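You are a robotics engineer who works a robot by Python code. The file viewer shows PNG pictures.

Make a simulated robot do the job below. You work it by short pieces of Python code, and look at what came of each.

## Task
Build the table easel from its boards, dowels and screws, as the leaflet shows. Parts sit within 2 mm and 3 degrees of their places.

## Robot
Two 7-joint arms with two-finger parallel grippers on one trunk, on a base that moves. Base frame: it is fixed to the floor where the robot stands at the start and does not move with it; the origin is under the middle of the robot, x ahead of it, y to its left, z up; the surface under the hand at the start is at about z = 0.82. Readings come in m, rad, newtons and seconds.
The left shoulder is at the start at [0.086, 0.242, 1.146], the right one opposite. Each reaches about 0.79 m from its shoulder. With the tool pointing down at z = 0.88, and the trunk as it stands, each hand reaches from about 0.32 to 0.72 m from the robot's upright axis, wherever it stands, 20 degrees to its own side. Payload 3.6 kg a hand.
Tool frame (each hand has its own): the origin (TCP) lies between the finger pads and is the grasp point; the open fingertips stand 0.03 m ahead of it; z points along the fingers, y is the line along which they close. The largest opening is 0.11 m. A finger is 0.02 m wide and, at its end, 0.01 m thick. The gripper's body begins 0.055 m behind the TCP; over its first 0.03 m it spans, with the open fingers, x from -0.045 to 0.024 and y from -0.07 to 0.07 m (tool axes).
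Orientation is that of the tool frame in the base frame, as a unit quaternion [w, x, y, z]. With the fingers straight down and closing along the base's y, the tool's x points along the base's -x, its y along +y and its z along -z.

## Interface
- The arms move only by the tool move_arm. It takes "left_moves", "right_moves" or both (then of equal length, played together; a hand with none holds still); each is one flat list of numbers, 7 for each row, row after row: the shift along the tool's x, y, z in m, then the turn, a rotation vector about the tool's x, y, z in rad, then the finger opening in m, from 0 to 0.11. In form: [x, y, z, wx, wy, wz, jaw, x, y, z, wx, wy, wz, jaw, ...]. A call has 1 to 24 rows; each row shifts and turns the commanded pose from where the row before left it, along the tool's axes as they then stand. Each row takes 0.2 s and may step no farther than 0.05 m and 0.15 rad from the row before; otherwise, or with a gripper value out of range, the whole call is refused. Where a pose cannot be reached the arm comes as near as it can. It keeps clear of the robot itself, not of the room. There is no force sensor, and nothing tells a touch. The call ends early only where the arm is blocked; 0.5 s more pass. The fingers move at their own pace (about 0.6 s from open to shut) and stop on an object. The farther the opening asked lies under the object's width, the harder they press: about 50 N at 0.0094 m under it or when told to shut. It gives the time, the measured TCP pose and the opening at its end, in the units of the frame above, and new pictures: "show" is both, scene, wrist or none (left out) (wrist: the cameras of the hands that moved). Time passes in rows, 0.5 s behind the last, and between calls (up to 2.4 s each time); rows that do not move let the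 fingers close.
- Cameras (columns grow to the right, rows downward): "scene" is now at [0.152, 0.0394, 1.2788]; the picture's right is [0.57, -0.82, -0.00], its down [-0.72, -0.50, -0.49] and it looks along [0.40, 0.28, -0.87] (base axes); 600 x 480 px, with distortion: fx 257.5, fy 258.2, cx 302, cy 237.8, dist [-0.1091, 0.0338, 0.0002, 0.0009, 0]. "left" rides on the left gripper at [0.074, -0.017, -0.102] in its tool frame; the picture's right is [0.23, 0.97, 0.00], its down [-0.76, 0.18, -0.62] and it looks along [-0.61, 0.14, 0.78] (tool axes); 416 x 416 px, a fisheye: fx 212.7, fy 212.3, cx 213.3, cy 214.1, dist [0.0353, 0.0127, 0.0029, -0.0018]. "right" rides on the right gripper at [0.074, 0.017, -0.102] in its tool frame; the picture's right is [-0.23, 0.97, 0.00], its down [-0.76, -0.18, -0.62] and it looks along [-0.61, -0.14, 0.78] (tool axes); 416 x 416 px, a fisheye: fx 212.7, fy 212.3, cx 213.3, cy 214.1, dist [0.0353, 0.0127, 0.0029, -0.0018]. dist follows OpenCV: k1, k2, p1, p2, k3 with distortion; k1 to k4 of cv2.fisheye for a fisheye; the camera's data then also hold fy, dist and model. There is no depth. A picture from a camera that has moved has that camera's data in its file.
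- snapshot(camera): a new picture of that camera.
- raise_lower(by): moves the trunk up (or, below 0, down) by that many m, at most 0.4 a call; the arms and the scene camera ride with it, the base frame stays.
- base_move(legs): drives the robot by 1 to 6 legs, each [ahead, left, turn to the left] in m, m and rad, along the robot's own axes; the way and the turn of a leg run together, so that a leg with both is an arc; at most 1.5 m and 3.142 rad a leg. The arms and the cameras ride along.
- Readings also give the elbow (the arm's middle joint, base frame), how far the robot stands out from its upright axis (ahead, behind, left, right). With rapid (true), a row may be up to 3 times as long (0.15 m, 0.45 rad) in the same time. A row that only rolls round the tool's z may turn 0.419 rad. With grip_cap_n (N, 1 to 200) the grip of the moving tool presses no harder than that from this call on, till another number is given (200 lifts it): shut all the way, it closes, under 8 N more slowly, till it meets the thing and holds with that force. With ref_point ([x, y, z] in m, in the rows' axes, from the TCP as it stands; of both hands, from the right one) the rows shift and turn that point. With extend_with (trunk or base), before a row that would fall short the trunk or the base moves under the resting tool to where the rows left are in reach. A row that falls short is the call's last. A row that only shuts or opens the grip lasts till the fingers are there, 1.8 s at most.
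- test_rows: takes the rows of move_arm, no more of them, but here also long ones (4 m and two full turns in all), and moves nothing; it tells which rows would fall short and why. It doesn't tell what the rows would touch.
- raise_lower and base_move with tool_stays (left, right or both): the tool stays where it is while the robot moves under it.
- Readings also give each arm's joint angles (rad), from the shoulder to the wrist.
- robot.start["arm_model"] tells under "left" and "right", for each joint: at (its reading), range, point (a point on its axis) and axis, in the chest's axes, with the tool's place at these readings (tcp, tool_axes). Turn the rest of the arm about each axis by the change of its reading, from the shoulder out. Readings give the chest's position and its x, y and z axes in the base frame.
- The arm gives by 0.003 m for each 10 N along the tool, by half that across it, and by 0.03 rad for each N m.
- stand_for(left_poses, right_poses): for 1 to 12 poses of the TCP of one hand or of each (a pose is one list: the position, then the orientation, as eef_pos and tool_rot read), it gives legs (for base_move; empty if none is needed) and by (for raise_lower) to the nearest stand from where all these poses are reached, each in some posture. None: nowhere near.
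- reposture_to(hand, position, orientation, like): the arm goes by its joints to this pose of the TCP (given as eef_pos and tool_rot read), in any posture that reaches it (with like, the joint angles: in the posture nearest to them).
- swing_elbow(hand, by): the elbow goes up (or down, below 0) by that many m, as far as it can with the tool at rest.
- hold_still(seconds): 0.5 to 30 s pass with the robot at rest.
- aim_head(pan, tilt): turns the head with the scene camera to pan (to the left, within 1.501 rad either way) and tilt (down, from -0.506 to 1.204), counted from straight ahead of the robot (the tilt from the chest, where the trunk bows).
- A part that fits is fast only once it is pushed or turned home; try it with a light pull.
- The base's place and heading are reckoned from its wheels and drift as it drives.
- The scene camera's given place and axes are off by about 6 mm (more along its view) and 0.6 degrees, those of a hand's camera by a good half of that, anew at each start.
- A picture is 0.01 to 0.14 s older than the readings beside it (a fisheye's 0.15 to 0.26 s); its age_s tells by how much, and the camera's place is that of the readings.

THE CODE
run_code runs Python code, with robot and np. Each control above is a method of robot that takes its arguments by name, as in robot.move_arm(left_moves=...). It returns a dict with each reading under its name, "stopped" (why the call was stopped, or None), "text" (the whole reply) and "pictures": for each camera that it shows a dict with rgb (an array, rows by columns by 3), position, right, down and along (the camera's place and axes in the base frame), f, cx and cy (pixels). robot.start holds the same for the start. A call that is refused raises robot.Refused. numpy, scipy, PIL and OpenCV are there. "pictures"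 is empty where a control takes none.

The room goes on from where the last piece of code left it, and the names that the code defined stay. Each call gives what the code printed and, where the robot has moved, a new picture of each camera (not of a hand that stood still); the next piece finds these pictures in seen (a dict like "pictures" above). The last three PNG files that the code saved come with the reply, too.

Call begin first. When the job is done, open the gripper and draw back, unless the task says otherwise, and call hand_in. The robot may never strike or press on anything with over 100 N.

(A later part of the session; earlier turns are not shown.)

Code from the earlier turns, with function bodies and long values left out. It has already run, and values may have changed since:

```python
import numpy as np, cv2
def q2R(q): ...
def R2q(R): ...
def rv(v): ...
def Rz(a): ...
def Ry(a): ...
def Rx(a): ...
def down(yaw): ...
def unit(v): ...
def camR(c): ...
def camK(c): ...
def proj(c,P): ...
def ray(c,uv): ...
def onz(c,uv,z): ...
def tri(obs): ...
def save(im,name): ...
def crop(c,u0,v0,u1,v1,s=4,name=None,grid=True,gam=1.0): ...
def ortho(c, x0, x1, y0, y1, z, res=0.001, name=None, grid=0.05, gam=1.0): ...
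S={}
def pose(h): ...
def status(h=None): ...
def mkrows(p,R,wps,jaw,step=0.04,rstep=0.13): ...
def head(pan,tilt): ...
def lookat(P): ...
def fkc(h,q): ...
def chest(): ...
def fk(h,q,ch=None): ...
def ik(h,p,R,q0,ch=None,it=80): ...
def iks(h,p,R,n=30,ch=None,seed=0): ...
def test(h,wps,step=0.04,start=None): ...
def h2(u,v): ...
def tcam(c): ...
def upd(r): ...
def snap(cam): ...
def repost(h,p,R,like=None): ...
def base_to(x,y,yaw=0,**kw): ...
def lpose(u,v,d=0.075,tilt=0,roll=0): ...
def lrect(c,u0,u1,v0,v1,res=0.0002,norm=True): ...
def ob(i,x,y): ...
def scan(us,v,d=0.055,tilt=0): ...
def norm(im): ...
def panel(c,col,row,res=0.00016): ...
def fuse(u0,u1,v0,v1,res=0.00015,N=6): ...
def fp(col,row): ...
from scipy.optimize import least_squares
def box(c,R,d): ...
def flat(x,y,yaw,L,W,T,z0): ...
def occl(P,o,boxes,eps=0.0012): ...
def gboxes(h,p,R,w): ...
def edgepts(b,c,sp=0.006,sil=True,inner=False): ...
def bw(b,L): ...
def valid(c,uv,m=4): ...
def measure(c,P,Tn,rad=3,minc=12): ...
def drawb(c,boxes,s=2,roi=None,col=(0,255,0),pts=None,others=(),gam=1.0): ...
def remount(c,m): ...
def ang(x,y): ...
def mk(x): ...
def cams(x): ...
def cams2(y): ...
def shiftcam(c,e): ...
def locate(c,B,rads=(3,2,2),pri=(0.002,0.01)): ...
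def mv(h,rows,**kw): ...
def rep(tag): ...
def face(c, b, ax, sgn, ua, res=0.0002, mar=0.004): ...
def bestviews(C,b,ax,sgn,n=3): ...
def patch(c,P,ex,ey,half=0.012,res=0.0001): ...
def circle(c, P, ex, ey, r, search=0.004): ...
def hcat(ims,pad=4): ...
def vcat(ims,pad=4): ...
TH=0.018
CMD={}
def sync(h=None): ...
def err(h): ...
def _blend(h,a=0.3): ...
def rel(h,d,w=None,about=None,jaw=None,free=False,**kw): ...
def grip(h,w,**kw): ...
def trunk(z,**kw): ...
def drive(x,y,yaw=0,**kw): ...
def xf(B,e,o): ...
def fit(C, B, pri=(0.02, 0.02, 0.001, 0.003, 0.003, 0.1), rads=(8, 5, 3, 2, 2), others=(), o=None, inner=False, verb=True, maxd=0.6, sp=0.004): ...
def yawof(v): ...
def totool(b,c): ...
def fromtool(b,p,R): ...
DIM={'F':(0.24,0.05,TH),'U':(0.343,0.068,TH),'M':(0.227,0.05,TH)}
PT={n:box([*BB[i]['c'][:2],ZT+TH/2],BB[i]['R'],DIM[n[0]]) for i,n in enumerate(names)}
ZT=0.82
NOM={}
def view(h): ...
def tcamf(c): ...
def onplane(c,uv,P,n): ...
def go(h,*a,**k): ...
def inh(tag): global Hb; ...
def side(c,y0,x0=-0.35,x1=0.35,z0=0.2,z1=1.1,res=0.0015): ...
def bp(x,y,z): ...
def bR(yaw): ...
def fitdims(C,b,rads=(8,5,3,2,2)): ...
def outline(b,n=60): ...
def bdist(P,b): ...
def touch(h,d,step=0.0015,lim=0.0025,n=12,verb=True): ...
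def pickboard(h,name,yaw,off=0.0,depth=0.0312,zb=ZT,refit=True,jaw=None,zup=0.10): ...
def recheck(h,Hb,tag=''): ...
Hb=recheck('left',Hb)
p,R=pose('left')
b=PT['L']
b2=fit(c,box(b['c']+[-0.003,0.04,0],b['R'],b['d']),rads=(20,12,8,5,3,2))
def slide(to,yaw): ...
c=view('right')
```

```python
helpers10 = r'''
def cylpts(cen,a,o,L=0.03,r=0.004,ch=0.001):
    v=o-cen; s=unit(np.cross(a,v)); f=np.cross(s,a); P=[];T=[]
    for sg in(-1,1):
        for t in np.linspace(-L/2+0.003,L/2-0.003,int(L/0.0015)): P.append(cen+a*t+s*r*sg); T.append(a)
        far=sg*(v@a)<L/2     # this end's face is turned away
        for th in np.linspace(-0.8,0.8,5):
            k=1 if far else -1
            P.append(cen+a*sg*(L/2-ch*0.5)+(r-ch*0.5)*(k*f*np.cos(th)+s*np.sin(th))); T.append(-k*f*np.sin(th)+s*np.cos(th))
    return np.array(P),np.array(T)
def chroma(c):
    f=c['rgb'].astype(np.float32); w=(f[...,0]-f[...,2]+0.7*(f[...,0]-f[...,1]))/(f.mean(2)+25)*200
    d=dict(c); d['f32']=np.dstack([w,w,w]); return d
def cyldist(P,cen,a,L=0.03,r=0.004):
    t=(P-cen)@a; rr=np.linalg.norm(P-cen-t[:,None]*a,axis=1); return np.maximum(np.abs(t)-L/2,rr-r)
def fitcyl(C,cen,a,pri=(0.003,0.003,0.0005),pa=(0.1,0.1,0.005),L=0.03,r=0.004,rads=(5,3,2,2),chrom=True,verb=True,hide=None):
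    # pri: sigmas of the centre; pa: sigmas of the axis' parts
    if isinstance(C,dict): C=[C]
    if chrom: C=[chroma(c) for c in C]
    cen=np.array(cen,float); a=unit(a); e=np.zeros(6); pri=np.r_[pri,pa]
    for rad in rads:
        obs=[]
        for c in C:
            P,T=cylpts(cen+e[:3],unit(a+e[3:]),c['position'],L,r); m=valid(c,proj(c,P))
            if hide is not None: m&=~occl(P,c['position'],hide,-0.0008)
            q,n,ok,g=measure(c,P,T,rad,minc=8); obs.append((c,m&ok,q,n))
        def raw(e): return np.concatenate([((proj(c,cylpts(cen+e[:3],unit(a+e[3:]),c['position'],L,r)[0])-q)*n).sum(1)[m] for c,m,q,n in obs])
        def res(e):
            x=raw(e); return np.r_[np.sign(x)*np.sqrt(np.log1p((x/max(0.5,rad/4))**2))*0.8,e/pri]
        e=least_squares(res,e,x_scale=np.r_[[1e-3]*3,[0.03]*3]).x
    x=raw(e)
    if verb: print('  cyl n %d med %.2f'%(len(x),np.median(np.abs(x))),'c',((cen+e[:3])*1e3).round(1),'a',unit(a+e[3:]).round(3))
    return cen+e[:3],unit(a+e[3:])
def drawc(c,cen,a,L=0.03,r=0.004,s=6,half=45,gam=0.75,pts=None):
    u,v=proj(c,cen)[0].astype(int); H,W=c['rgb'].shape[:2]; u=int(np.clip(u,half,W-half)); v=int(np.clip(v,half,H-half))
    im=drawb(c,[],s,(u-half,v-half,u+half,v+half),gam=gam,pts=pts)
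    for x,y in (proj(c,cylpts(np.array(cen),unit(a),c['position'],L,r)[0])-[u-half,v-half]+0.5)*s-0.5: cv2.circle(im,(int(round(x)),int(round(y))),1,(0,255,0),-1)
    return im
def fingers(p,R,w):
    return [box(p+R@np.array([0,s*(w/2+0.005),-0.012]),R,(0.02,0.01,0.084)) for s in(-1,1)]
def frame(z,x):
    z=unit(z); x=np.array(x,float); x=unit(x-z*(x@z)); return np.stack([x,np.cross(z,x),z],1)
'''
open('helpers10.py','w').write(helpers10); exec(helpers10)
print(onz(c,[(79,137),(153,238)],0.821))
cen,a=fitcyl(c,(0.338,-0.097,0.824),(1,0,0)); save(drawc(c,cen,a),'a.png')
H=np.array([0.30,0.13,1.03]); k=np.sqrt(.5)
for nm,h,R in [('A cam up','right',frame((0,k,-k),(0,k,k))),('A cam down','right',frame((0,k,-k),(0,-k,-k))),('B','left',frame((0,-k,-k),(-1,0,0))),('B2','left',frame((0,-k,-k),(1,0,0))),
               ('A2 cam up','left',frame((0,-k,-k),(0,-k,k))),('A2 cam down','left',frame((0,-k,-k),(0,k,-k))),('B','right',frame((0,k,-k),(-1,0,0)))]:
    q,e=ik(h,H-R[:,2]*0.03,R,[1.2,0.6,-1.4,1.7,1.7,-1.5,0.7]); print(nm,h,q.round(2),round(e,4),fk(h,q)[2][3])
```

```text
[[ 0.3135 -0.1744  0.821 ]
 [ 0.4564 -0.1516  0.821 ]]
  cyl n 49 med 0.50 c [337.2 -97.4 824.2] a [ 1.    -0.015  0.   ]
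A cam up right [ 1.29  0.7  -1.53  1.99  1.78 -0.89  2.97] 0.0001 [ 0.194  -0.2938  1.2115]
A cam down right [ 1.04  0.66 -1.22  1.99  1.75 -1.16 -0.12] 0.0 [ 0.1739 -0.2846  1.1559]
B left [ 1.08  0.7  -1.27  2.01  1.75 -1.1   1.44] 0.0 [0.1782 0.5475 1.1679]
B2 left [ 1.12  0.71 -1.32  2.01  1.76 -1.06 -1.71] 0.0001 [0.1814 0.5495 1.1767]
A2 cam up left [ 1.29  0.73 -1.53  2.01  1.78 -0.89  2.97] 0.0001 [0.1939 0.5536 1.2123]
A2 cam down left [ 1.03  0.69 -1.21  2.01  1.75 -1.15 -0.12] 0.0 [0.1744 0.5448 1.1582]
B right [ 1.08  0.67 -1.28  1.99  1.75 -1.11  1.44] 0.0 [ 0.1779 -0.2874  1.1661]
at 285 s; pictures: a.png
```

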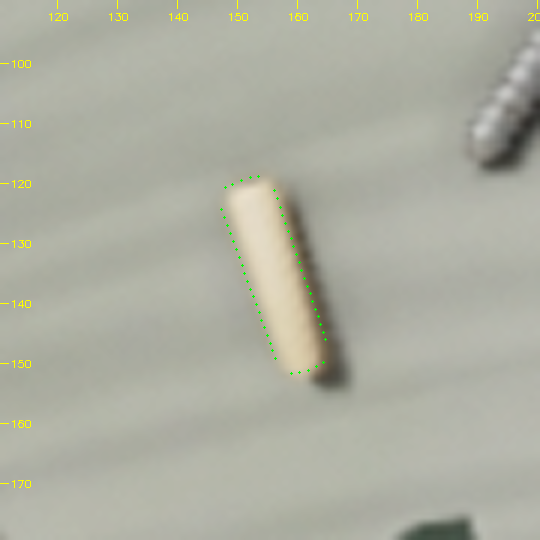

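```python
def pickrod(h,g,yaw,jaw=0.026,zt=ZT,cap=None):
    go(h,[((g[0],g[1],zt+0.06),down(yaw),jaw),((g[0],g[1],zt+0.034),None,None,0.013)],hold=2)
    d=np.array(g[:2])-pose(h)[0][:2]
    if np.abs(d).max()>0.001: rel(h,(d[0],d[1],0),hold=0)
    touch(h,(0,0,-1),step=0.0015,lim=0.0012,verb=False)
    e=err(h)[0][2]; rel(h,(0,0,e+0.0003),hold=0); p=pose(h)[0]
    w=grip(h,0.0); print(' picked at',p,'width',w)
    rel(h,(0,0,0.03),step=0.015,hold=2); return w
g=cen-a*0.015
pickrod('right',g,yawof(a))
c=view('right'); ct=tcamf(c); print(S['right_width'])
dc,da=fitcyl(ct,(-0.015,0,0.0265),(-1,0,0),pri=(0.002,0.0005,0.001),pa=(0.01,0.02,0.1),hide=fingers(np.zeros(3),np.eye(3),0.008)); save(drawc(ct,dc,da),'a.png')
```

```text
picked at [ 0.3212 -0.0972  0.8498] width 0.0063
0.0063
  cyl n 16 med 0.36 c [-13.4   0.4  26.9] a [-1.     0.008  0.005]
at 291 s; pictures: scene, right, a.png
```

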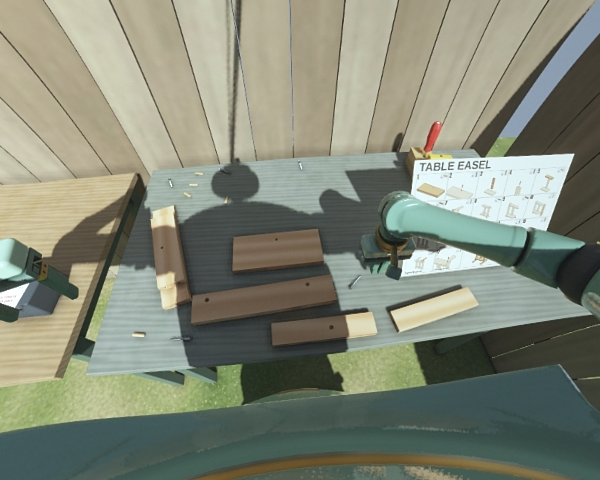

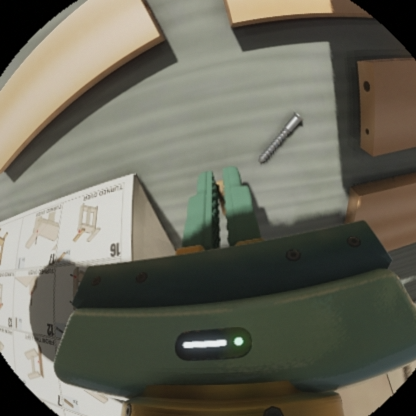

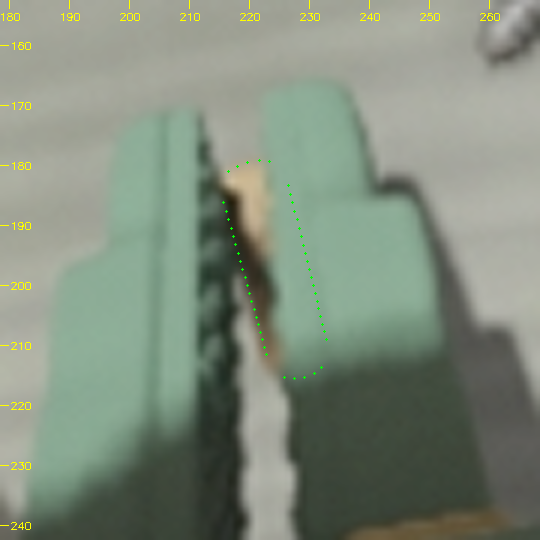

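```python
b=fit(c,PT['U1'],pri=(0.01,0.01,0.001,0.003,0.003,0.05),rads=(12,8,5,3,2),inner=True); fu=face(c,b,0,1,1)
k=np.sqrt(.5)
def hposes(A):
    s=1 if A=='right' else -1
    Rb=Rz(np.degrees(S['robot x, y, heading'][2])); H=bp(0.40,0,S['chest position'][2]-0.28)
    RA=Rb@frame((0,s*k,-k),(0,-s*k,-k)); RB=Rb@frame((0,-s*k,-k),(-1,0,0))
    return H,RA,RB
H,RA,RB=hposes('right')
# H: the dowel's held end; the dowel runs from H along -RB z
go('right',[((0.31,-0.03,0.95),down(20)),(H-RA[:,2]*0.0265,RA)],step=0.03)
go('left',[(H-RB[:,2]*0.14,RB,0.022),(H-RB[:,2]*0.075,RB)],hold=2); status()
cl=view('left'); cr=view('right')
cen=H-RB[:,2]*0.015
save(hcat([drawc(cl,cen,RB[:,2]),drawc(cr,cen,RB[:,2]),fu]),'a.png')
```

```text
fit n 50/63 med 0.08 in 0.94 e [-0.5 -2.1 -0.2  0.3 -0.2 -0.7] sd [1.2 0.4 0.6 2.7 3.  7.4]
left p [0.309  0.1776 1.0716] x [-1.     0.011 -0.001] z [-0.007 -0.709 -0.706] w 0.0222 q [ 1.    0.74 -1.1   2.01  1.86 -1.25  1.4 ] elb [0.1655 0.5611 1.1625]
right p [0.3083 0.1067 1.0384] x [-0.005 -0.708 -0.706] z [ 0.01   0.706 -0.708] w 0.0063 q [ 0.83  0.58 -0.99  1.95  1.72 -1.36 -0.13] elb [ 0.1512 -0.2662  1.1104]
t 296.9 base [-0.0909  0.1277 -0.0091] chest [-0.0652  0.1281  1.3001] stopped None
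at 297 s; pictures: scene, right, left, a.png
```

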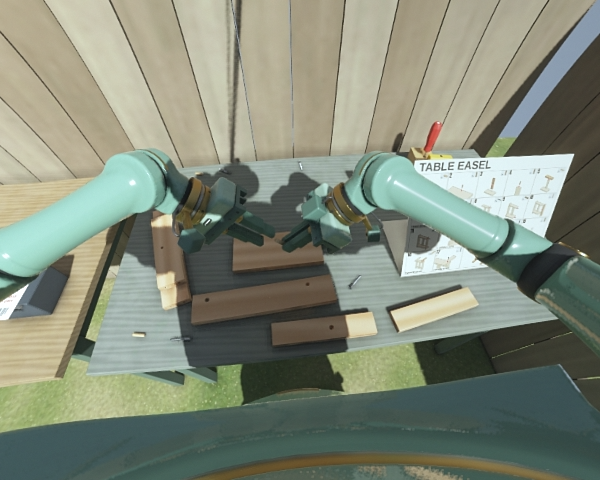

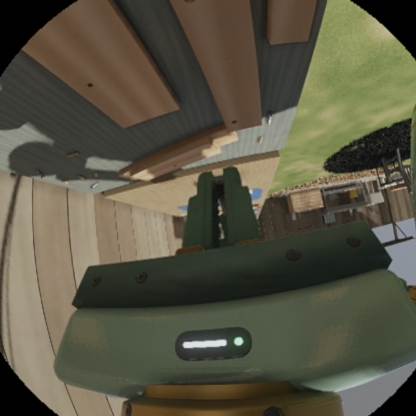

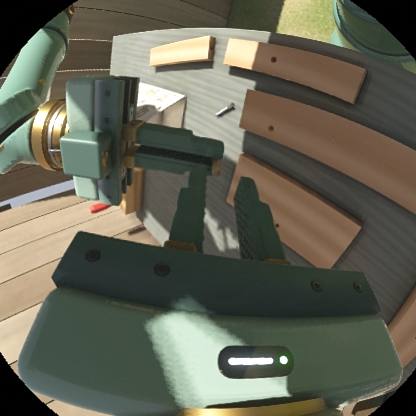

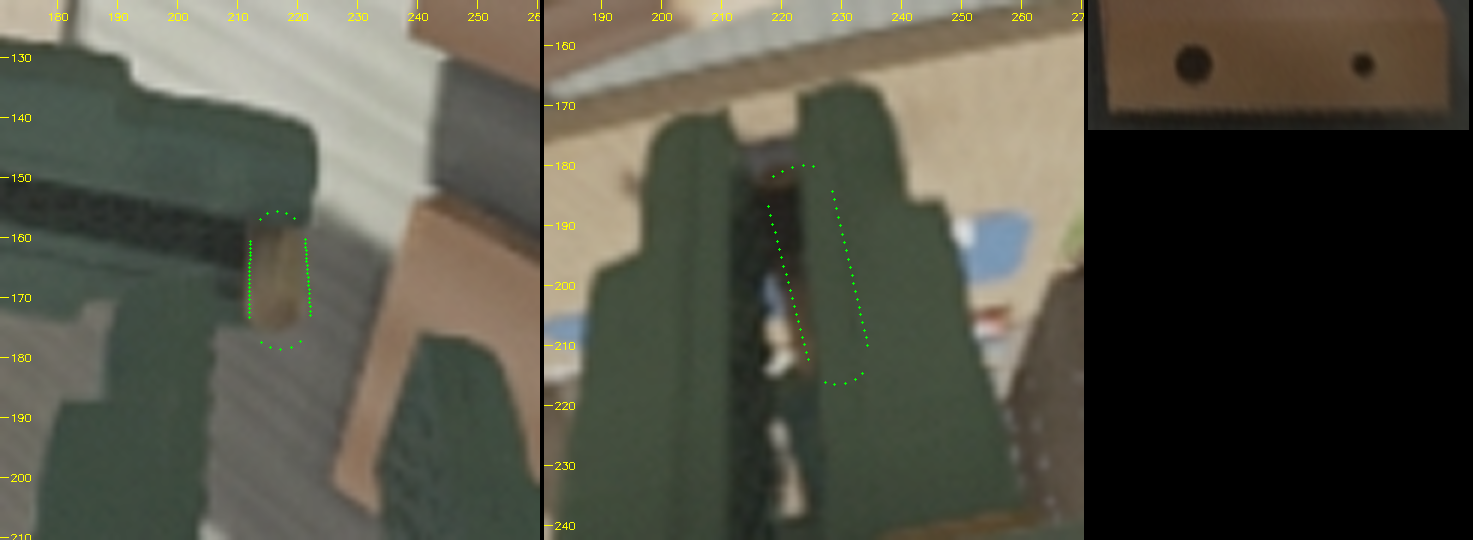

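```python
def takeover(A,B,L=0.03,cover=0.012,free=0.0,r=0.004,show=True):
    c=view(B); ct=tcamf(c); pA,RA=pose(A)
    cen=pA+RA@np.array([-L/2+free,0,0.0265]); c0=(cen-c['tp'])@c['tR']; a0=RA[:,0]@c['tR']
    hide=[totool(f,c) for f in fingers(pA,RA,2*r)]+fingers(np.zeros(3),np.eye(3),S[B+'_width'])
    dc,da=fitcyl(ct,c0,a0,pri=(0.0015,0.002,0.001),pa=(0.01,0.1,0.01),L=L,r=r,hide=hide,rads=(4,3,2))
    near=dc-da*L/2; d=near-np.array([0,0,0.03-cover]); print(' shift',(d*1e3).round(1))
    return c['tR']@d,drawc(ct,dc,da,L,r)
d,im1=takeover('right','left')
R=CMD['left'][1]; lat=d-R[:,2]*(d@R[:,2])
rel('left',lat+R[:,2]*(d@R[:,2]-0.008),step=0.012,hold=2)
d,im2=takeover('right','left'); save(hcat([im1,im2]),'a.png')
```

```text
cyl n 35 med 0.15 c [ 1.6 -3.3 59.2] a [-0.002  0.021  1.   ]
 shift [ 1.7 -3.6 26.2]
  cyl n 34 med 0.11 c [-2.3  7.3 40.6] a [0.    0.238 0.971]
 shift [-2.3  3.7  8.1]
at 299 s; pictures: scene, left, a.png
```

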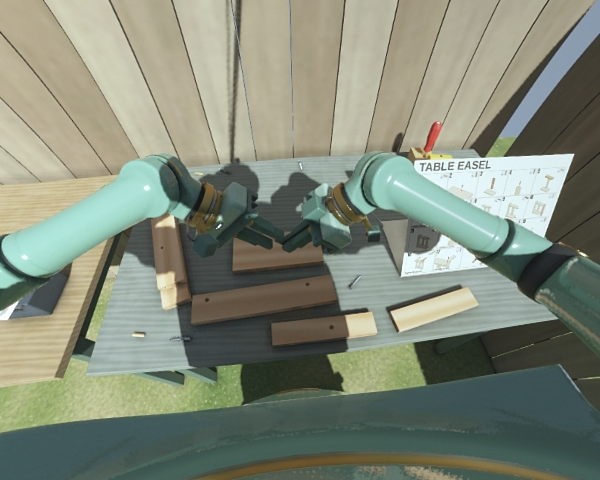

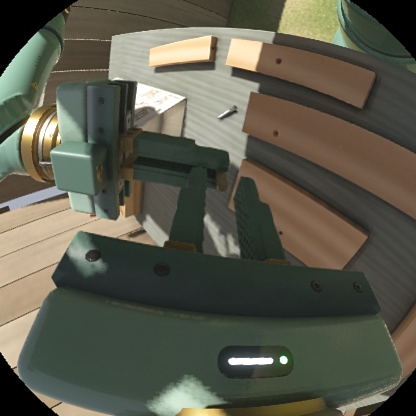

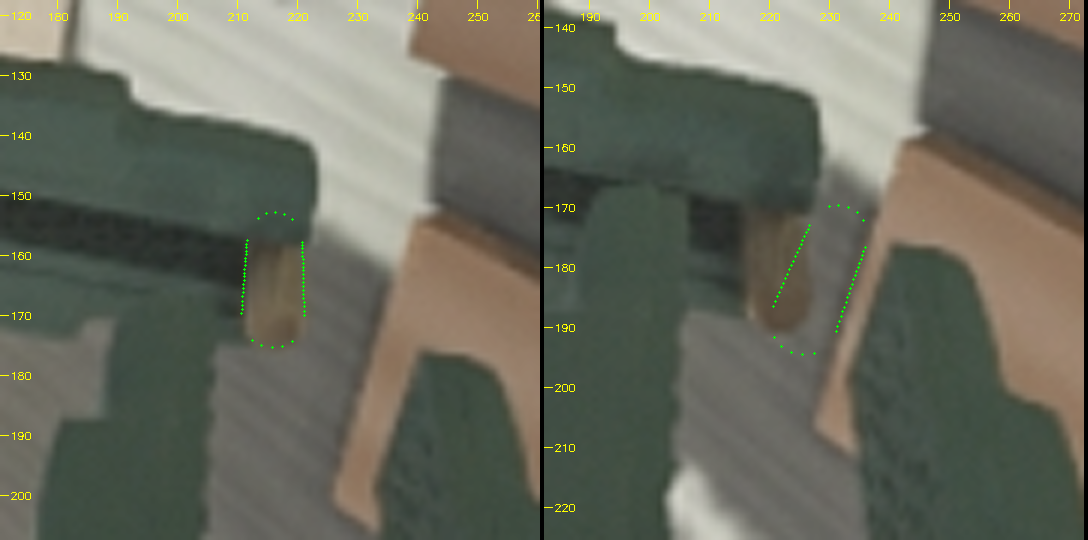

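```python
R=CMD['left'][1]
rel('left',R[:,2]*0.008,hold=2)
ct=tcamf(view('left')); im1=drawc(ct,(0,0,0.033),(0,0,1))
print(grip('left',0.0),S['right_width'],err('left'),err('right'))
grip('right',0.025)
rel('right',-CMD['right'][1][:,2]*0.06,free=True)
go('right',[(bp(0.36,-0.25,1.05),bR(20))])
go('left',[((0.40,0.02,1.0),down(0))],hold=2); print(S['left_width'])
ct=tcamf(view('left'))
dc,da=fitcyl(ct,(0,0,0.033),(0,0,1),pri=(0.002,0.0005,0.001),pa=(0.03,0.01,0.01),hide=fingers(np.zeros(3),np.eye(3),0.0065),rads=(4,3,2)); save(hcat([im1,drawc(ct,dc,da)]),'a.png')
```

```text
0.0059 0.0063 (array([-0.0003,  0.001 ,  0.0001]), array([ 0.0031, -0.0001,  0.0021])) (array([-0.001 ,  0.0014, -0.0002]), array([-0.001 , -0.0021, -0.0026]))
0.0059
  cyl n 9 med 0.68 c [ 1.7  0.4 32.9] a [0.003 0.002 1.   ]
at 306 s; pictures: scene, right, left, a.png
```

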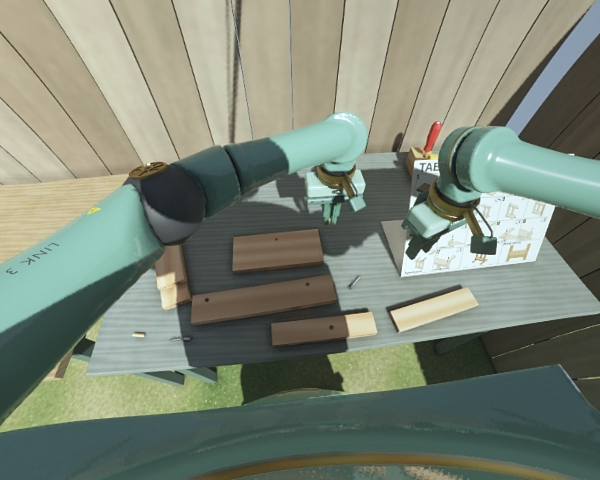

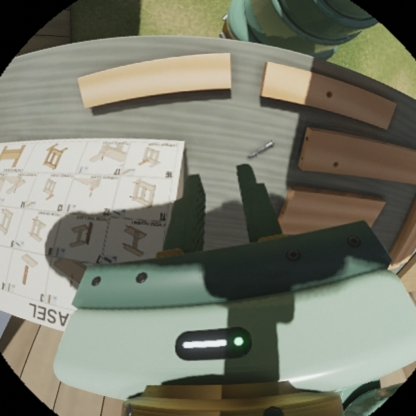

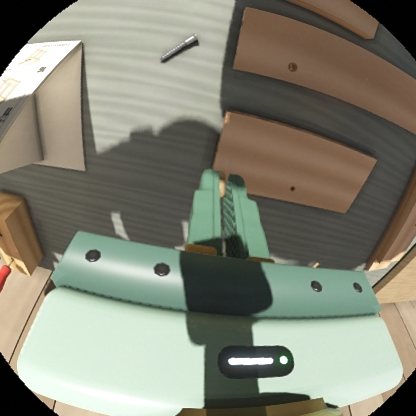

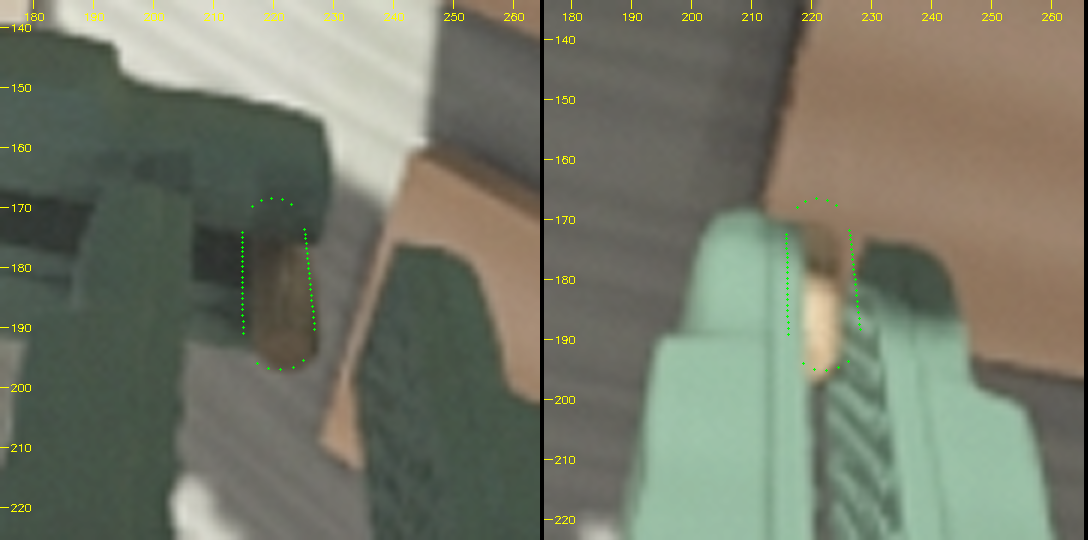

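```python
helpers11 = r'''
def bdist(P,b):
    q=np.abs((P-b['c'])@b['R'])-b['d']/2; return (np.linalg.norm(np.maximum(q,0),axis=1)+np.minimum(q.max(1),0))
def hand(h,p,R,w):
    sg=-1 if h=='left' else 1; B=fingers(p,R,w)
    for s in(-1,1): B.append(box(p+R@np.array([0,s*(w/2+0.008),-0.025]),R,(0.024,0.016,0.06)))
    B+=[box(p+R@np.array([-0.0105,0,-0.07]),R,(0.069,0.14,0.03)),box(p+R@np.array([-0.005,0,-0.105]),R,(0.085,0.13,0.04)),
        box(p+R@np.array([0,0,-0.18]),R,(0.088,0.088,0.11)),box(p+R@(np.array([0.074,sg*0.017,-0.102])-0.016*NOM[h][1][:,2]),R@NOM[h][1],(0.046,0.046,0.042))]
    return B
_g=np.array([[i,j,k] for i in np.linspace(-1,1,5) for j in np.linspace(-1,1,5) for k in np.linspace(-1,1,5) if max(abs(i),abs(j),abs(k))==1])
def gap(A,B):
    PA=np.vstack([bw(b,_g) for b in A]); PB=np.vstack([bw(b,_g) for b in B])
    return min(min(bdist(PA,b).min() for b in B),min(bdist(PB,a).min() for a in A))
LEAF=[box((0.39,-0.385,0.955),frame((0.5,0,0.866),(1,0,0)),(0.01,0.43,0.32)),box((0.43,-0.38,0.90),np.eye(3),(0.15,0.44,0.16))]
TABLE=[box((0.49,-0.05,0.72),np.eye(3),(0.7,1.28,0.2))]; WALL=[box((0.96,0,1),np.eye(3),(0.2,4,2))]
def armgap(h,q,obst):
    p,R,pts,axs=fk(h,q); P=np.vstack([np.linspace(pts[i],pts[i+1],8) for i in (2,3,4)])
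    return min(bdist(P,b).min() for b in obst)-0.05
def observer(h,T,az,el,dist,roll,up=5):
    d=Rz(az)@np.array([np.cos(np.radians(el)),0,-np.sin(np.radians(el))])
    R=frame(d,(0,0,-1))@Rz(roll)@Ry(up); return np.array(T)-d*dist-R@NOM[h][0],R
def check(h,p,R,obst=(),w=None,other=None,q0=None):
    o='right' if h=='left' else 'left'; Hd=hand(h,np.array(p),R,S[h+'_width'] if w is None else w)
    q,e=ik(h,np.array(p),R,S[h+'_joint angles'] if q0 is None else q0)
    po,Ro=other or CMD[o]
    print(' %s q'%h,q.round(2),'err %.4f'%e,'other hand %.3f'%gap(Hd,hand(o,po,Ro,S[o+'_width'])),'table %.3f'%(min(bw(b,_g)[:,2].min() for b in Hd)-ZT),
          'leaflet %.3f arm %.3f'%(gap(Hd,LEAF),armgap(h,q,LEAF)),'parts %.3f arm %.3f'%((gap(Hd,obst),armgap(h,q,obst)) if len(obst) else (9,9)))
    return q
'''
open('helpers11.py','w').write(helpers11); exec(helpers11)
b=PT['L']; hole=b['c']+b['R']@[0,-0.031,0.009]
go('left',[((hole[0],hole[1],hole[2]+0.048+0.04),down(-45))],hold=2)
c=view('left'); b=fit(c,b,pri=(0.01,0.01,0.002,0.003,0.003,0.05),rads=(12,8,5,3,2)); PT['L']=b; hole=b['c']+b['R']@[0,-0.031,0.009]
Q,s_,im=circle(c,hole,b['R'][:,0],b['R'][:,1],0.004); print(hole,Q,s_)
for az,roll in [(45,90),(45,-90),(30,90),(30,-90),(45,60),(45,-60)]:
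    p,R=observer('right',hole,az,33,0.2,roll); print(az,roll,p,R[:,0].round(2)); check('right',p,R,[PT['U1'],PT['L']],0.0,(hole+[0,0,0.035],down(-45)))
```

```text
fit n 134/134 med 0.05 in 0.99 e [-2.  -5.8  1.1  0.6 -0.9 -9.5] sd [0.1 0.2 0.2 2.3 2.8 1.2]
[0.4551 0.1486 0.8386] [0.4556 0.1484 0.8386] 0.39802515506744385
45 90 [0.4397 0.0415 0.8741] [-0.76  0.65  0.05]
 right q [ 0.61  0.49 -0.99  1.36  1.3  -0.47  1.21] err 0.0000 other hand 0.027 table 0.023 leaflet 0.018 arm 0.021 parts 0.011 arm 0.110
45 -90 [0.3614 0.1465 0.9032] [ 0.65 -0.76  0.05]
 right q [ 1.03  0.41 -1.82  1.71  0.04 -0.87  0.07] err 0.0000 other hand 0.015 table 0.052 leaflet 0.145 arm 0.113 parts 0.015 arm 0.100
30 90 [0.4125 0.0491 0.8741] [-0.56  0.83  0.05]
 right q [ 0.4   0.44 -0.86  1.57  0.47 -0.58  2.03] err 0.0000 other hand 0.035 table 0.023 leaflet 0.091 arm 0.083 parts 0.003 arm 0.086
30 -90 [0.364  0.1709 0.9032] [ 0.43 -0.9   0.05]
 right q [ 1.1   0.21 -1.94  1.64  0.22 -1.28  0.47] err 0.0001 other hand -0.001 table 0.052 leaflet 0.185 arm 0.130 parts 0.015 arm 0.102
45 60 [0.4531 0.0549 0.9033] [-0.85  0.37 -0.37]
 right q [ 0.68  0.48 -1.01  1.41  1.16 -0.59  0.95] err 0.0002 other hand 0.009 table 0.055 leaflet 0.046 arm 0.033 parts 0.036 arm 0.131
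45 -60 [0.3852 0.1459 0.9284] [ 0.37 -0.85 -0.37]
 right q [ 0.93  0.43 -1.56  1.71  0.3  -0.85  0.2 ] err 0.0001 other hand 0.004 table 0.080 leaflet 0.144 arm 0.112 parts 0.044 arm 0.132
at 308 s; pictures: scene, left
```

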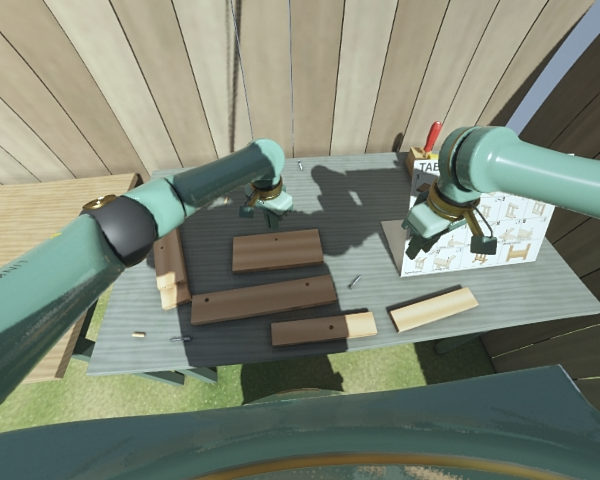

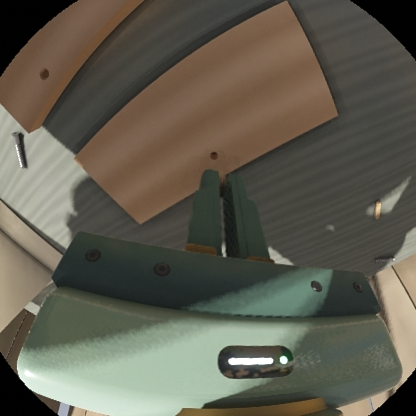

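```python
HOLE_L=np.array([0,-0.0314,0.009])
p,R=observer('right',hole,45,28,0.245,-75,up=0); print(p); check('right',p,R,[PT['U1'],PT['L']],0.0,(hole+[0,0,0.035],down(-45)))
go('right',[(p+[-0.03,-0.05,0.08],R,0.0),(p,R)],hold=1)
tip=np.array([0,0,0.048])
def hole_in_tool(h,b,loc,pri=(0.003,0.003,0.002,0.005,0.005,0.02),verb=True):
    c=view(h); b=fit(c,b,pri=pri,rads=(5,3,2,2),verb=verb); P=b['c']+b['R']@loc
    return c,b,P,(P-c['tp'])@c['tR'],c['tR'].T@b['R'][:,2]
c,b,P,ht,n=hole_in_tool('left',b,HOLE_L); print(ht,n)
rel('left',c['tR']@(ht-tip-[0,0,0.004]),step=0.02,hold=2)
c,b,P,ht,n=hole_in_tool('left',b,HOLE_L); print(ht,n)
cr=view('right'); br=fit(cr,b,pri=(0.003,0.003,0.002,0.005,0.005,0.02),rads=(5,3,2,2)); Pr=br['c']+br['R']@HOLE_L
save(hcat([drawc(c,c['tp']+c['tR']@[0,0,0.033],(0,0,1),pts=[P]),drawc(cr,c['tp']+c['tR']@[0,0,0.033]+Pr-P,(0,0,1),pts=[Pr],s=9,half=30)]),'a.png')
```

```text
[0.3303 0.1186 0.9374]
 right q [ 0.89  0.61 -1.65  1.92 -0.05 -0.75  0.17] err 0.0000 other hand 0.032 table 0.078 leaflet 0.117 arm 0.132 parts 0.041 arm 0.126
  fit n 134/134 med 0.04 in 1.00 e [-0.4  0.3  0.5 -0.8 -1.2 -1. ] sd [0.1 0.2 0.2 3.  4.1 1.2]
[-0.0027 -0.0041  0.0863] [-0.0036 -0.0006 -1.    ]
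  fit n 113/113 med 0.04 in 1.00 e [ 0.  -0.1 -0.4 -0.2 -0.2  2. ] sd [0.1 0.2 0.2 3.  4.  1.2]
[-0.0012  0.0007  0.0532] [-0.0014 -0.0021 -1.    ]
  fit n 112/119 med 0.07 in 0.97 e [ 2.5  1.2 -0.5  0.7  1.  -3.6] sd [0.3 1.5 0.5 3.5 4.1 3. ]
at 314 s; pictures: scene, right, left, a.png
```

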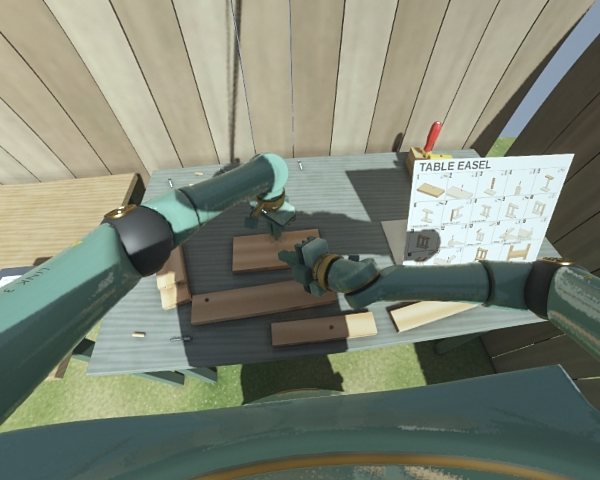

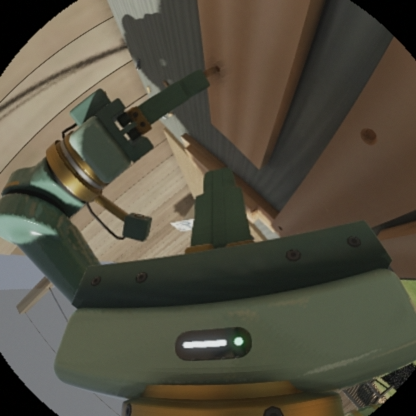

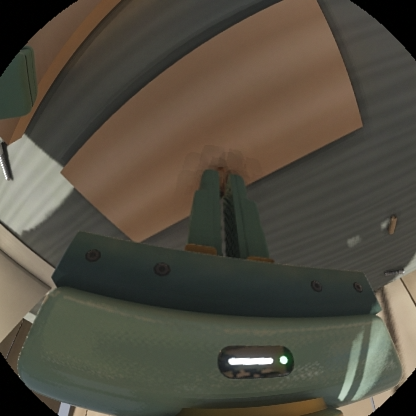

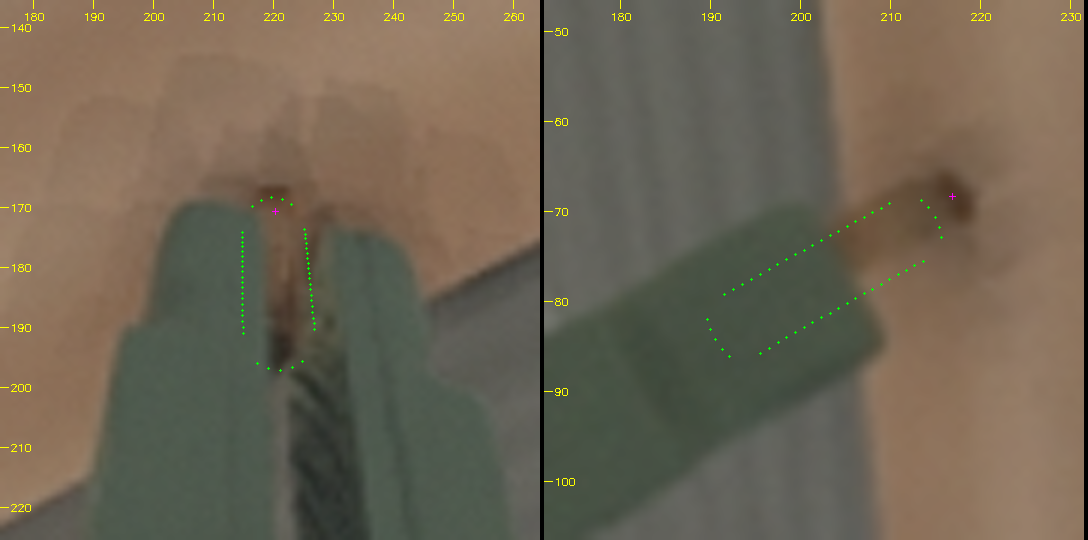

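```python
def planeview(c,P,ex,ey,u0,u1,v0,v1,res=0.0001,grid=0.005,stretch=True):
    us=np.arange(u0,u1,res); vs=np.arange(v1,v0,-res); V,U=np.meshgrid(vs,us,indexing='ij')
    Q=np.array(P)+U.reshape(-1,1)*np.array(ex)+V.reshape(-1,1)*np.array(ey); uv=proj(c,Q).reshape(len(vs),len(us),2).astype(np.float32)
    im=cv2.remap(c['rgb'].astype(np.float32),uv[...,0],uv[...,1],cv2.INTER_CUBIC)
    if stretch: lo,hi=np.percentile(im,[0.5,99.5]); im=(im-lo)/(hi-lo)*235+10
    im=np.clip(im,0,255).astype(np.uint8)
    if grid:
        for u in np.arange(np.ceil(u0/grid),u1/grid)*grid:
            for v in np.arange(np.ceil(v0/grid),v1/grid)*grid:
                q=(int(round((u-u0)/res)),int(round((v1-v)/res))); cv2.circle(im,q,1,(0,255,255),-1); cv2.putText(im,'%d'%round(v*1e3),(0,q[1]+4),0,0.35,(255,255,0),1)
            cv2.putText(im,'%d'%round(u*1e3),(q[0]-6,10),0,0.35,(255,255,0),1)
    return im
tR=c['tR']
a=planeview(cr,Pr,tR[:,0],(0,0,1),-0.02,0.02,-0.01,0.04)
for i in range(9):
    rel('left',(0,0,-0.0015),hold=0); e,w=err('left'); print(round(CMD['left'][0][2]-0.838,4),(e*1e3).round(1),(w*1e3).round(0))
    if e[2]>0.003: break
rel('left',(0,0,0),hold=1)
cr=view('right'); c,b,P,ht,n=hole_in_tool('left',b,HOLE_L); print(ht)
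save(hcat([a,planeview(cr,Pr,tR[:,0],(0,0,1),-0.02,0.02,-0.01,0.04)]),'a.png')
```

```text
0.0512 [-0.4  1.3 -0. ] [-3.  2.  4.]
0.0497 [-1.2  1.4  0.4] [-1.  1.  4.]
0.0482 [-0.8  1.5 -0.1] [-1.  1.  4.]
0.0467 [-0.9  0.7 -0.3] [-3.  2.  4.]
0.0452 [-0.9  0.7  0.9] [-3.  2.  4.]
0.0437 [-2.3  1.5  2.9] [-3.  2.  4.]
0.0422 [-0.8  2.5  3. ] [-3.  2.  4.]
0.0407 [-1.7  1.7  3.5] [-0.  2. -0.]
  fit n 108/108 med 0.04 in 1.00 e [ 1.   1.  -0.9 -0.6  0.7  0.1] sd [0.1 0.2 0.2 3.  3.9 1.2]
[-0.002  -0.0002  0.0448]
at 318 s; pictures: scene, left, a.png
```

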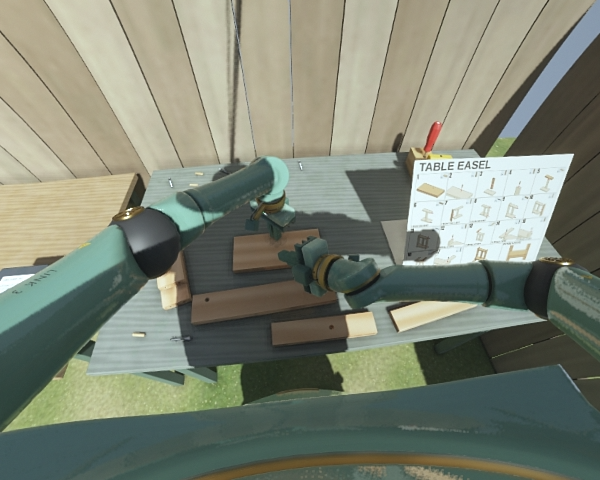

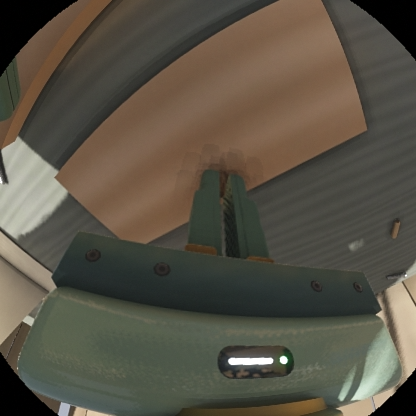

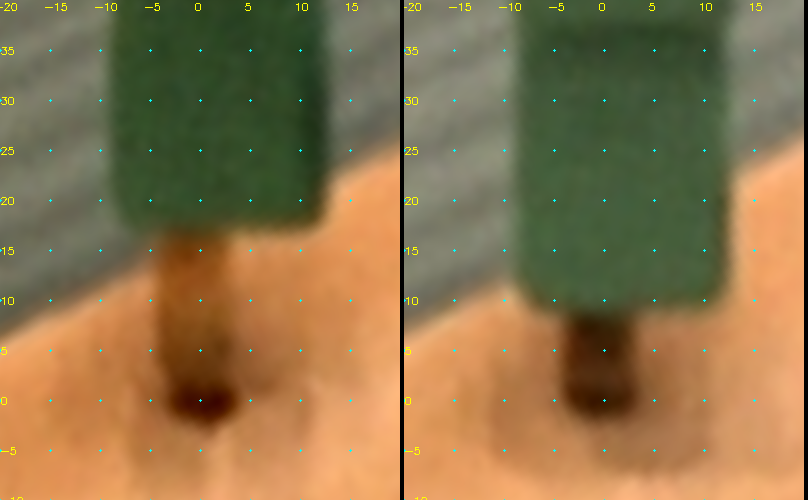

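```python
for i in range(10):
    rel('left',(0,0,-0.002),hold=1); e,w=err('left'); print(round(CMD['left'][0][2]-0.838,4),round(pose('left')[0][2]-0.838,4),(e*1e3).round(1),(w*1e3).round(0),S['left_width'])
    if e[2]>0.011 or pose('left')[0][2]-0.838<0.0315: break
cr=view('right'); c,b,P,ht,n=hole_in_tool('left',b,HOLE_L); print(ht)
save(hcat([planeview(cr,Pr,tR[:,0],(0,0,1),-0.02,0.02,-0.01,0.04),drawc(tcamf(c),(-0.002,0,0.035),(0,0,1))]),'a.png')
```

```text
0.0387 0.0439 [-0.2  1.6  5.2] [-1.  1. -0.] 0.0059
0.0367 0.0425 [-0.9  0.5  5.8] [-1.  1. -2.] 0.0059
0.0347 0.042 [-0.6  0.9  7.3] [-1.  1. -2.] 0.0059
0.0327 0.0399 [-1.2  0.5  7.2] [-1.  1. -2.] 0.0059
0.0307 0.039 [-0.4  0.4  8.3] [-1.  1. -2.] 0.0059
0.0287 0.0382 [-0.3  1.3  9.5] [-0.  2. -2.] 0.0059
0.0267 0.0384 [-1.1  0.9 11.7] [ 1. -3. -0.] 0.0059
  fit n 103/103 med 0.04 in 1.00 e [-1.1 -0.9  1.1 -0.3 -0.2 -1.9] sd [0.1 0.2 0.2 3.  4.  1.2]
[-0.0016 -0.0003  0.0387]
at 321 s; pictures: scene, left, a.png
```

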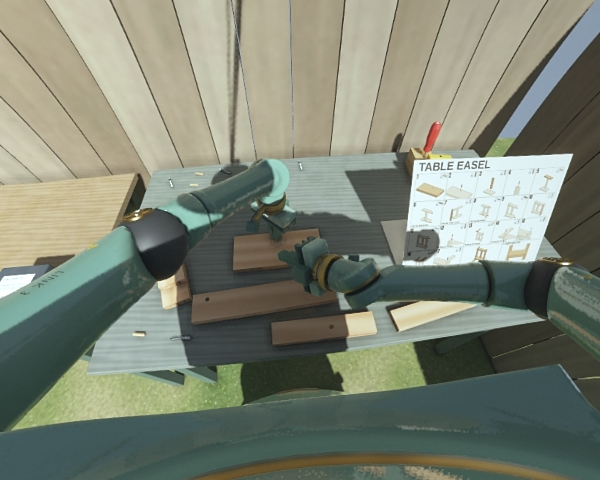

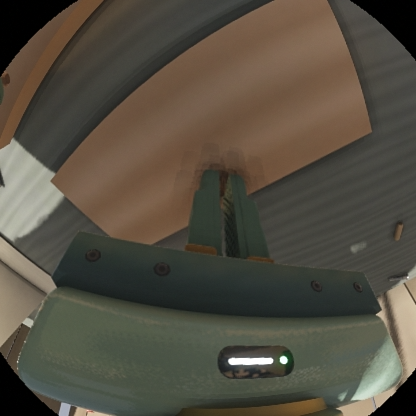

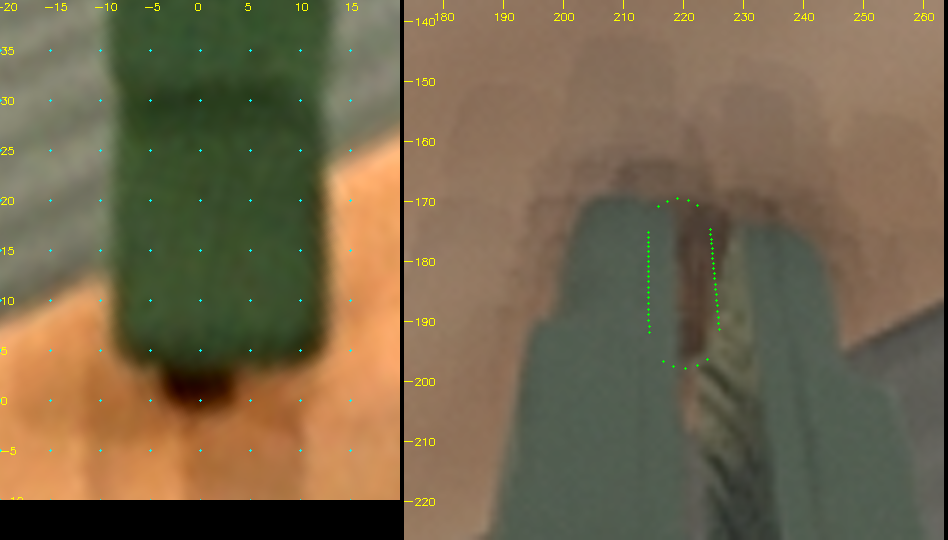

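```python
for i in range(2):
    rel('left',(0,0,-0.002),hold=1); e,w=err('left'); print(round(CMD['left'][0][2]-0.838,4),round(pose('left')[0][2]-0.838,4),(e*1e3).round(1),(w*1e3).round(0),S['left_width'])
c,b,P,ht,n=hole_in_tool('left',b,HOLE_L); print(ht)
rel('left',(0,0,err('left')[0][2]-0.001),step=0.008); grip('left',0.025); rel('left',(0,0,0.05),free=True,hold=2)
cr=view('right'); br=fit(cr,br,pri=(0.001,0.001,0.002,0.005,0.005,0.02),rads=(3,2,2)); Pr=br['c']+br['R']@HOLE_L
c,b,P,ht,n=hole_in_tool('left',b,HOLE_L); PT['L']=b
save(hcat([planeview(cr,Pr,tR[:,0],(0,0,1),-0.02,0.02,-0.01,0.04),drawc(c,P+[0,0,0.003],(0,0,1))]),'a.png')
```

```text
0.0247 0.0367 [ 0.6 -0.2 12. ] [ 2. -1. -0.] 0.0059
0.0227 0.0332 [ 0.3  0.4 10.5] [ 2. -1. -0.] 0.0062
  fit n 102/102 med 0.04 in 1.00 e [ 1.4  0.2 -2.  -0.1 -0.   1.4] sd [0.1 0.2 0.2 2.9 4.  1.2]
[-0.0005 -0.0002  0.0351]
  fit n 125/133 med 0.09 in 0.97 e [-0.   0.4  0.1  1.4  1.5  0.7] sd [0.3 0.8 0.4 3.1 3.6 2.8]
  fit n 133/133 med 0.05 in 1.00 e [-0.2 -0.6  1.3 -1.9  0.3 -1.7] sd [0.1 0.2 0.2 3.1 4.1 1.3]
at 325 s; pictures: scene, left, a.png
```

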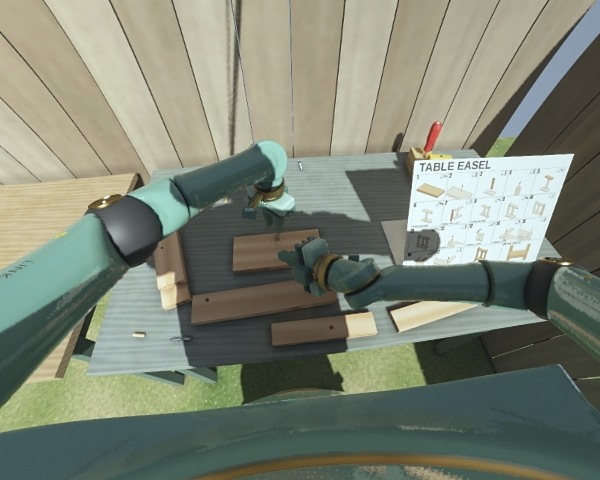

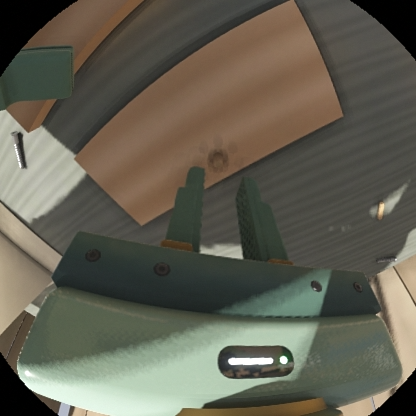

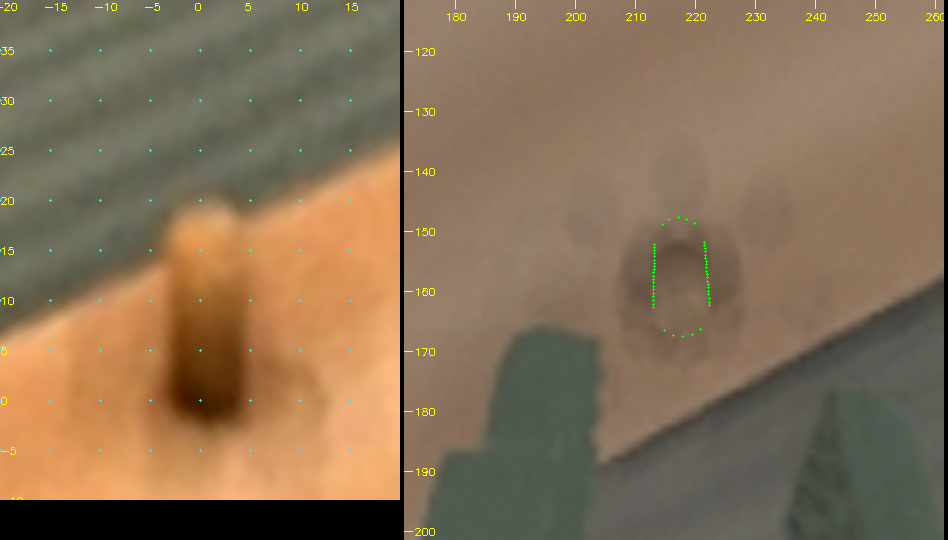

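```python
grip('left',0.0)
go('left',[((P[0],P[1],0.838+0.018+0.034),None)],step=0.015)
def press(h,give,step=0.003,d=(0,0,-1),zref=0.0,n=20,stopz=None,verb=True):
    d=unit(d); log=[]
    for i in range(n):
        e=-err(h)[0]@d
        if e>=give-0.0007: break
        rel(h,d*min(step,give-e+0.0005),hold=1); e=-err(h)[0]@d; z=pose(h)[0][2]-zref; log.append((round(z*1e3,1),round(e*1e3,1)))
        if stopz is not None and z<stopz: break
    if verb: print('  (z,give)',' '.join('%.1f/%.1f'%l for l in log),'lat',(err(h)[0]*1e3).round(1)[:2])
def unpress(h,d=(0,0,-1),left=0.0):
    d=unit(d); e=-err(h)[0]@d-left
    if e>0: rel(h,-d*e,step=0.008,hold=1)
press('left',0.0165,zref=0.838+0.03)
unpress('left'); rel('left',(0,0,0.05),free=True,hold=2)
cr=view('right'); save(planeview(cr,Pr,tR[:,0],(0,0,1),-0.02,0.02,-0.01,0.03),'a.png')
```

```text
(z,give) 20.2/1.4 17.9/2.1 17.8/5.0 18.1/8.3 18.0/11.2 18.0/14.2 18.0/17.0 lat [-0.7 -1.2]
at 332 s; pictures: scene, left, a.png
```

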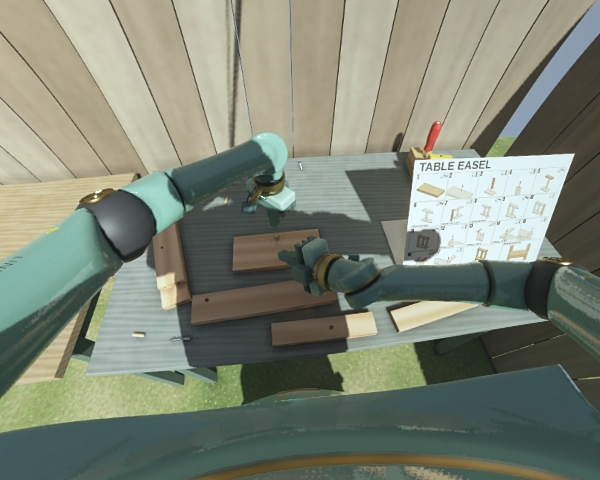

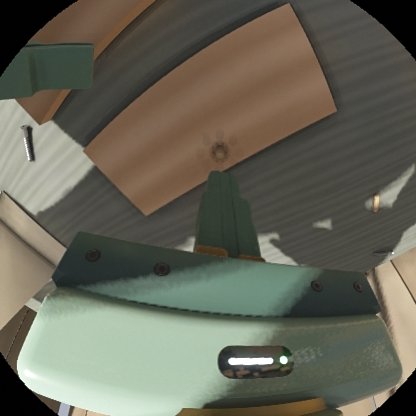

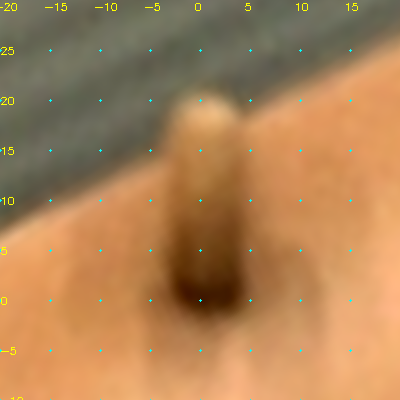

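```python
def park(h,z=None,jaw=None):
    s=1 if h=='left' else -1; z=z or S['chest position'][2]-0.22
    return go(h,[(bp(0.31,s*0.40,z),bR(s*10),jaw)])
rel('right',(-0.04,-0.06,0.08),free=True); park('right',jaw=0.03)
rel('left',(0,0,0.05),free=True); park('left',jaw=0.026); status()
def chest_at(x,y,yaw,z=None):
    b=S['robot x, y, heading']; c,C=chest(); Q=Rz(yaw-np.degrees(b[2])); c2=np.array([x,y,0])+Q@(c-[b[0],b[1],0])
    if z: c2[2]=z
    return c2,Q@C
for st in [(0,0.28,-75),(0,0.28,-65),(0.0,0.2,-80)]:
    ch=chest_at(*st,z=1.27); print(st)
    for p,yw in [((0.78,0.42),67-180),((0.78,0.42),67),((0.75,0.52),20),((0.79,0.33),40),((0.785,0.047),3)]:
        q,e=ik('left',np.array([*p,0.85]),down(yw),[1.4,1.4,-1.7,0.8,1.8,-1.3,0.8+np.radians(yw)],ch); print('  ',p,yw,q.round(2),round(e,4))
```

```text
TEST: right hand would fall short: row 5, 6, 7, 8, 9, 10 (row 5: joint 4 at its end (1 is at the shoulder); short by 0.011 m and 0.07 rad; another posture of the arm reaches the last pose; with extend_with the robot looks for a place from which the rows are in reach)
Traceback (most recent call last):
  File "code65", line 5, in <module>
    rel('right',(-0.04,-0.06,0.08),free=True); park('right',jaw=0.03)
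                                               ~~~~^^^^^^^^^^^^^^^^^^
  File "code65", line 4, in park
    return go(h,[(bp(0.31,s*0.40,z),bR(s*10),jaw)])
RuntimeError: falls short
at 333 s; pictures: scene, right
```

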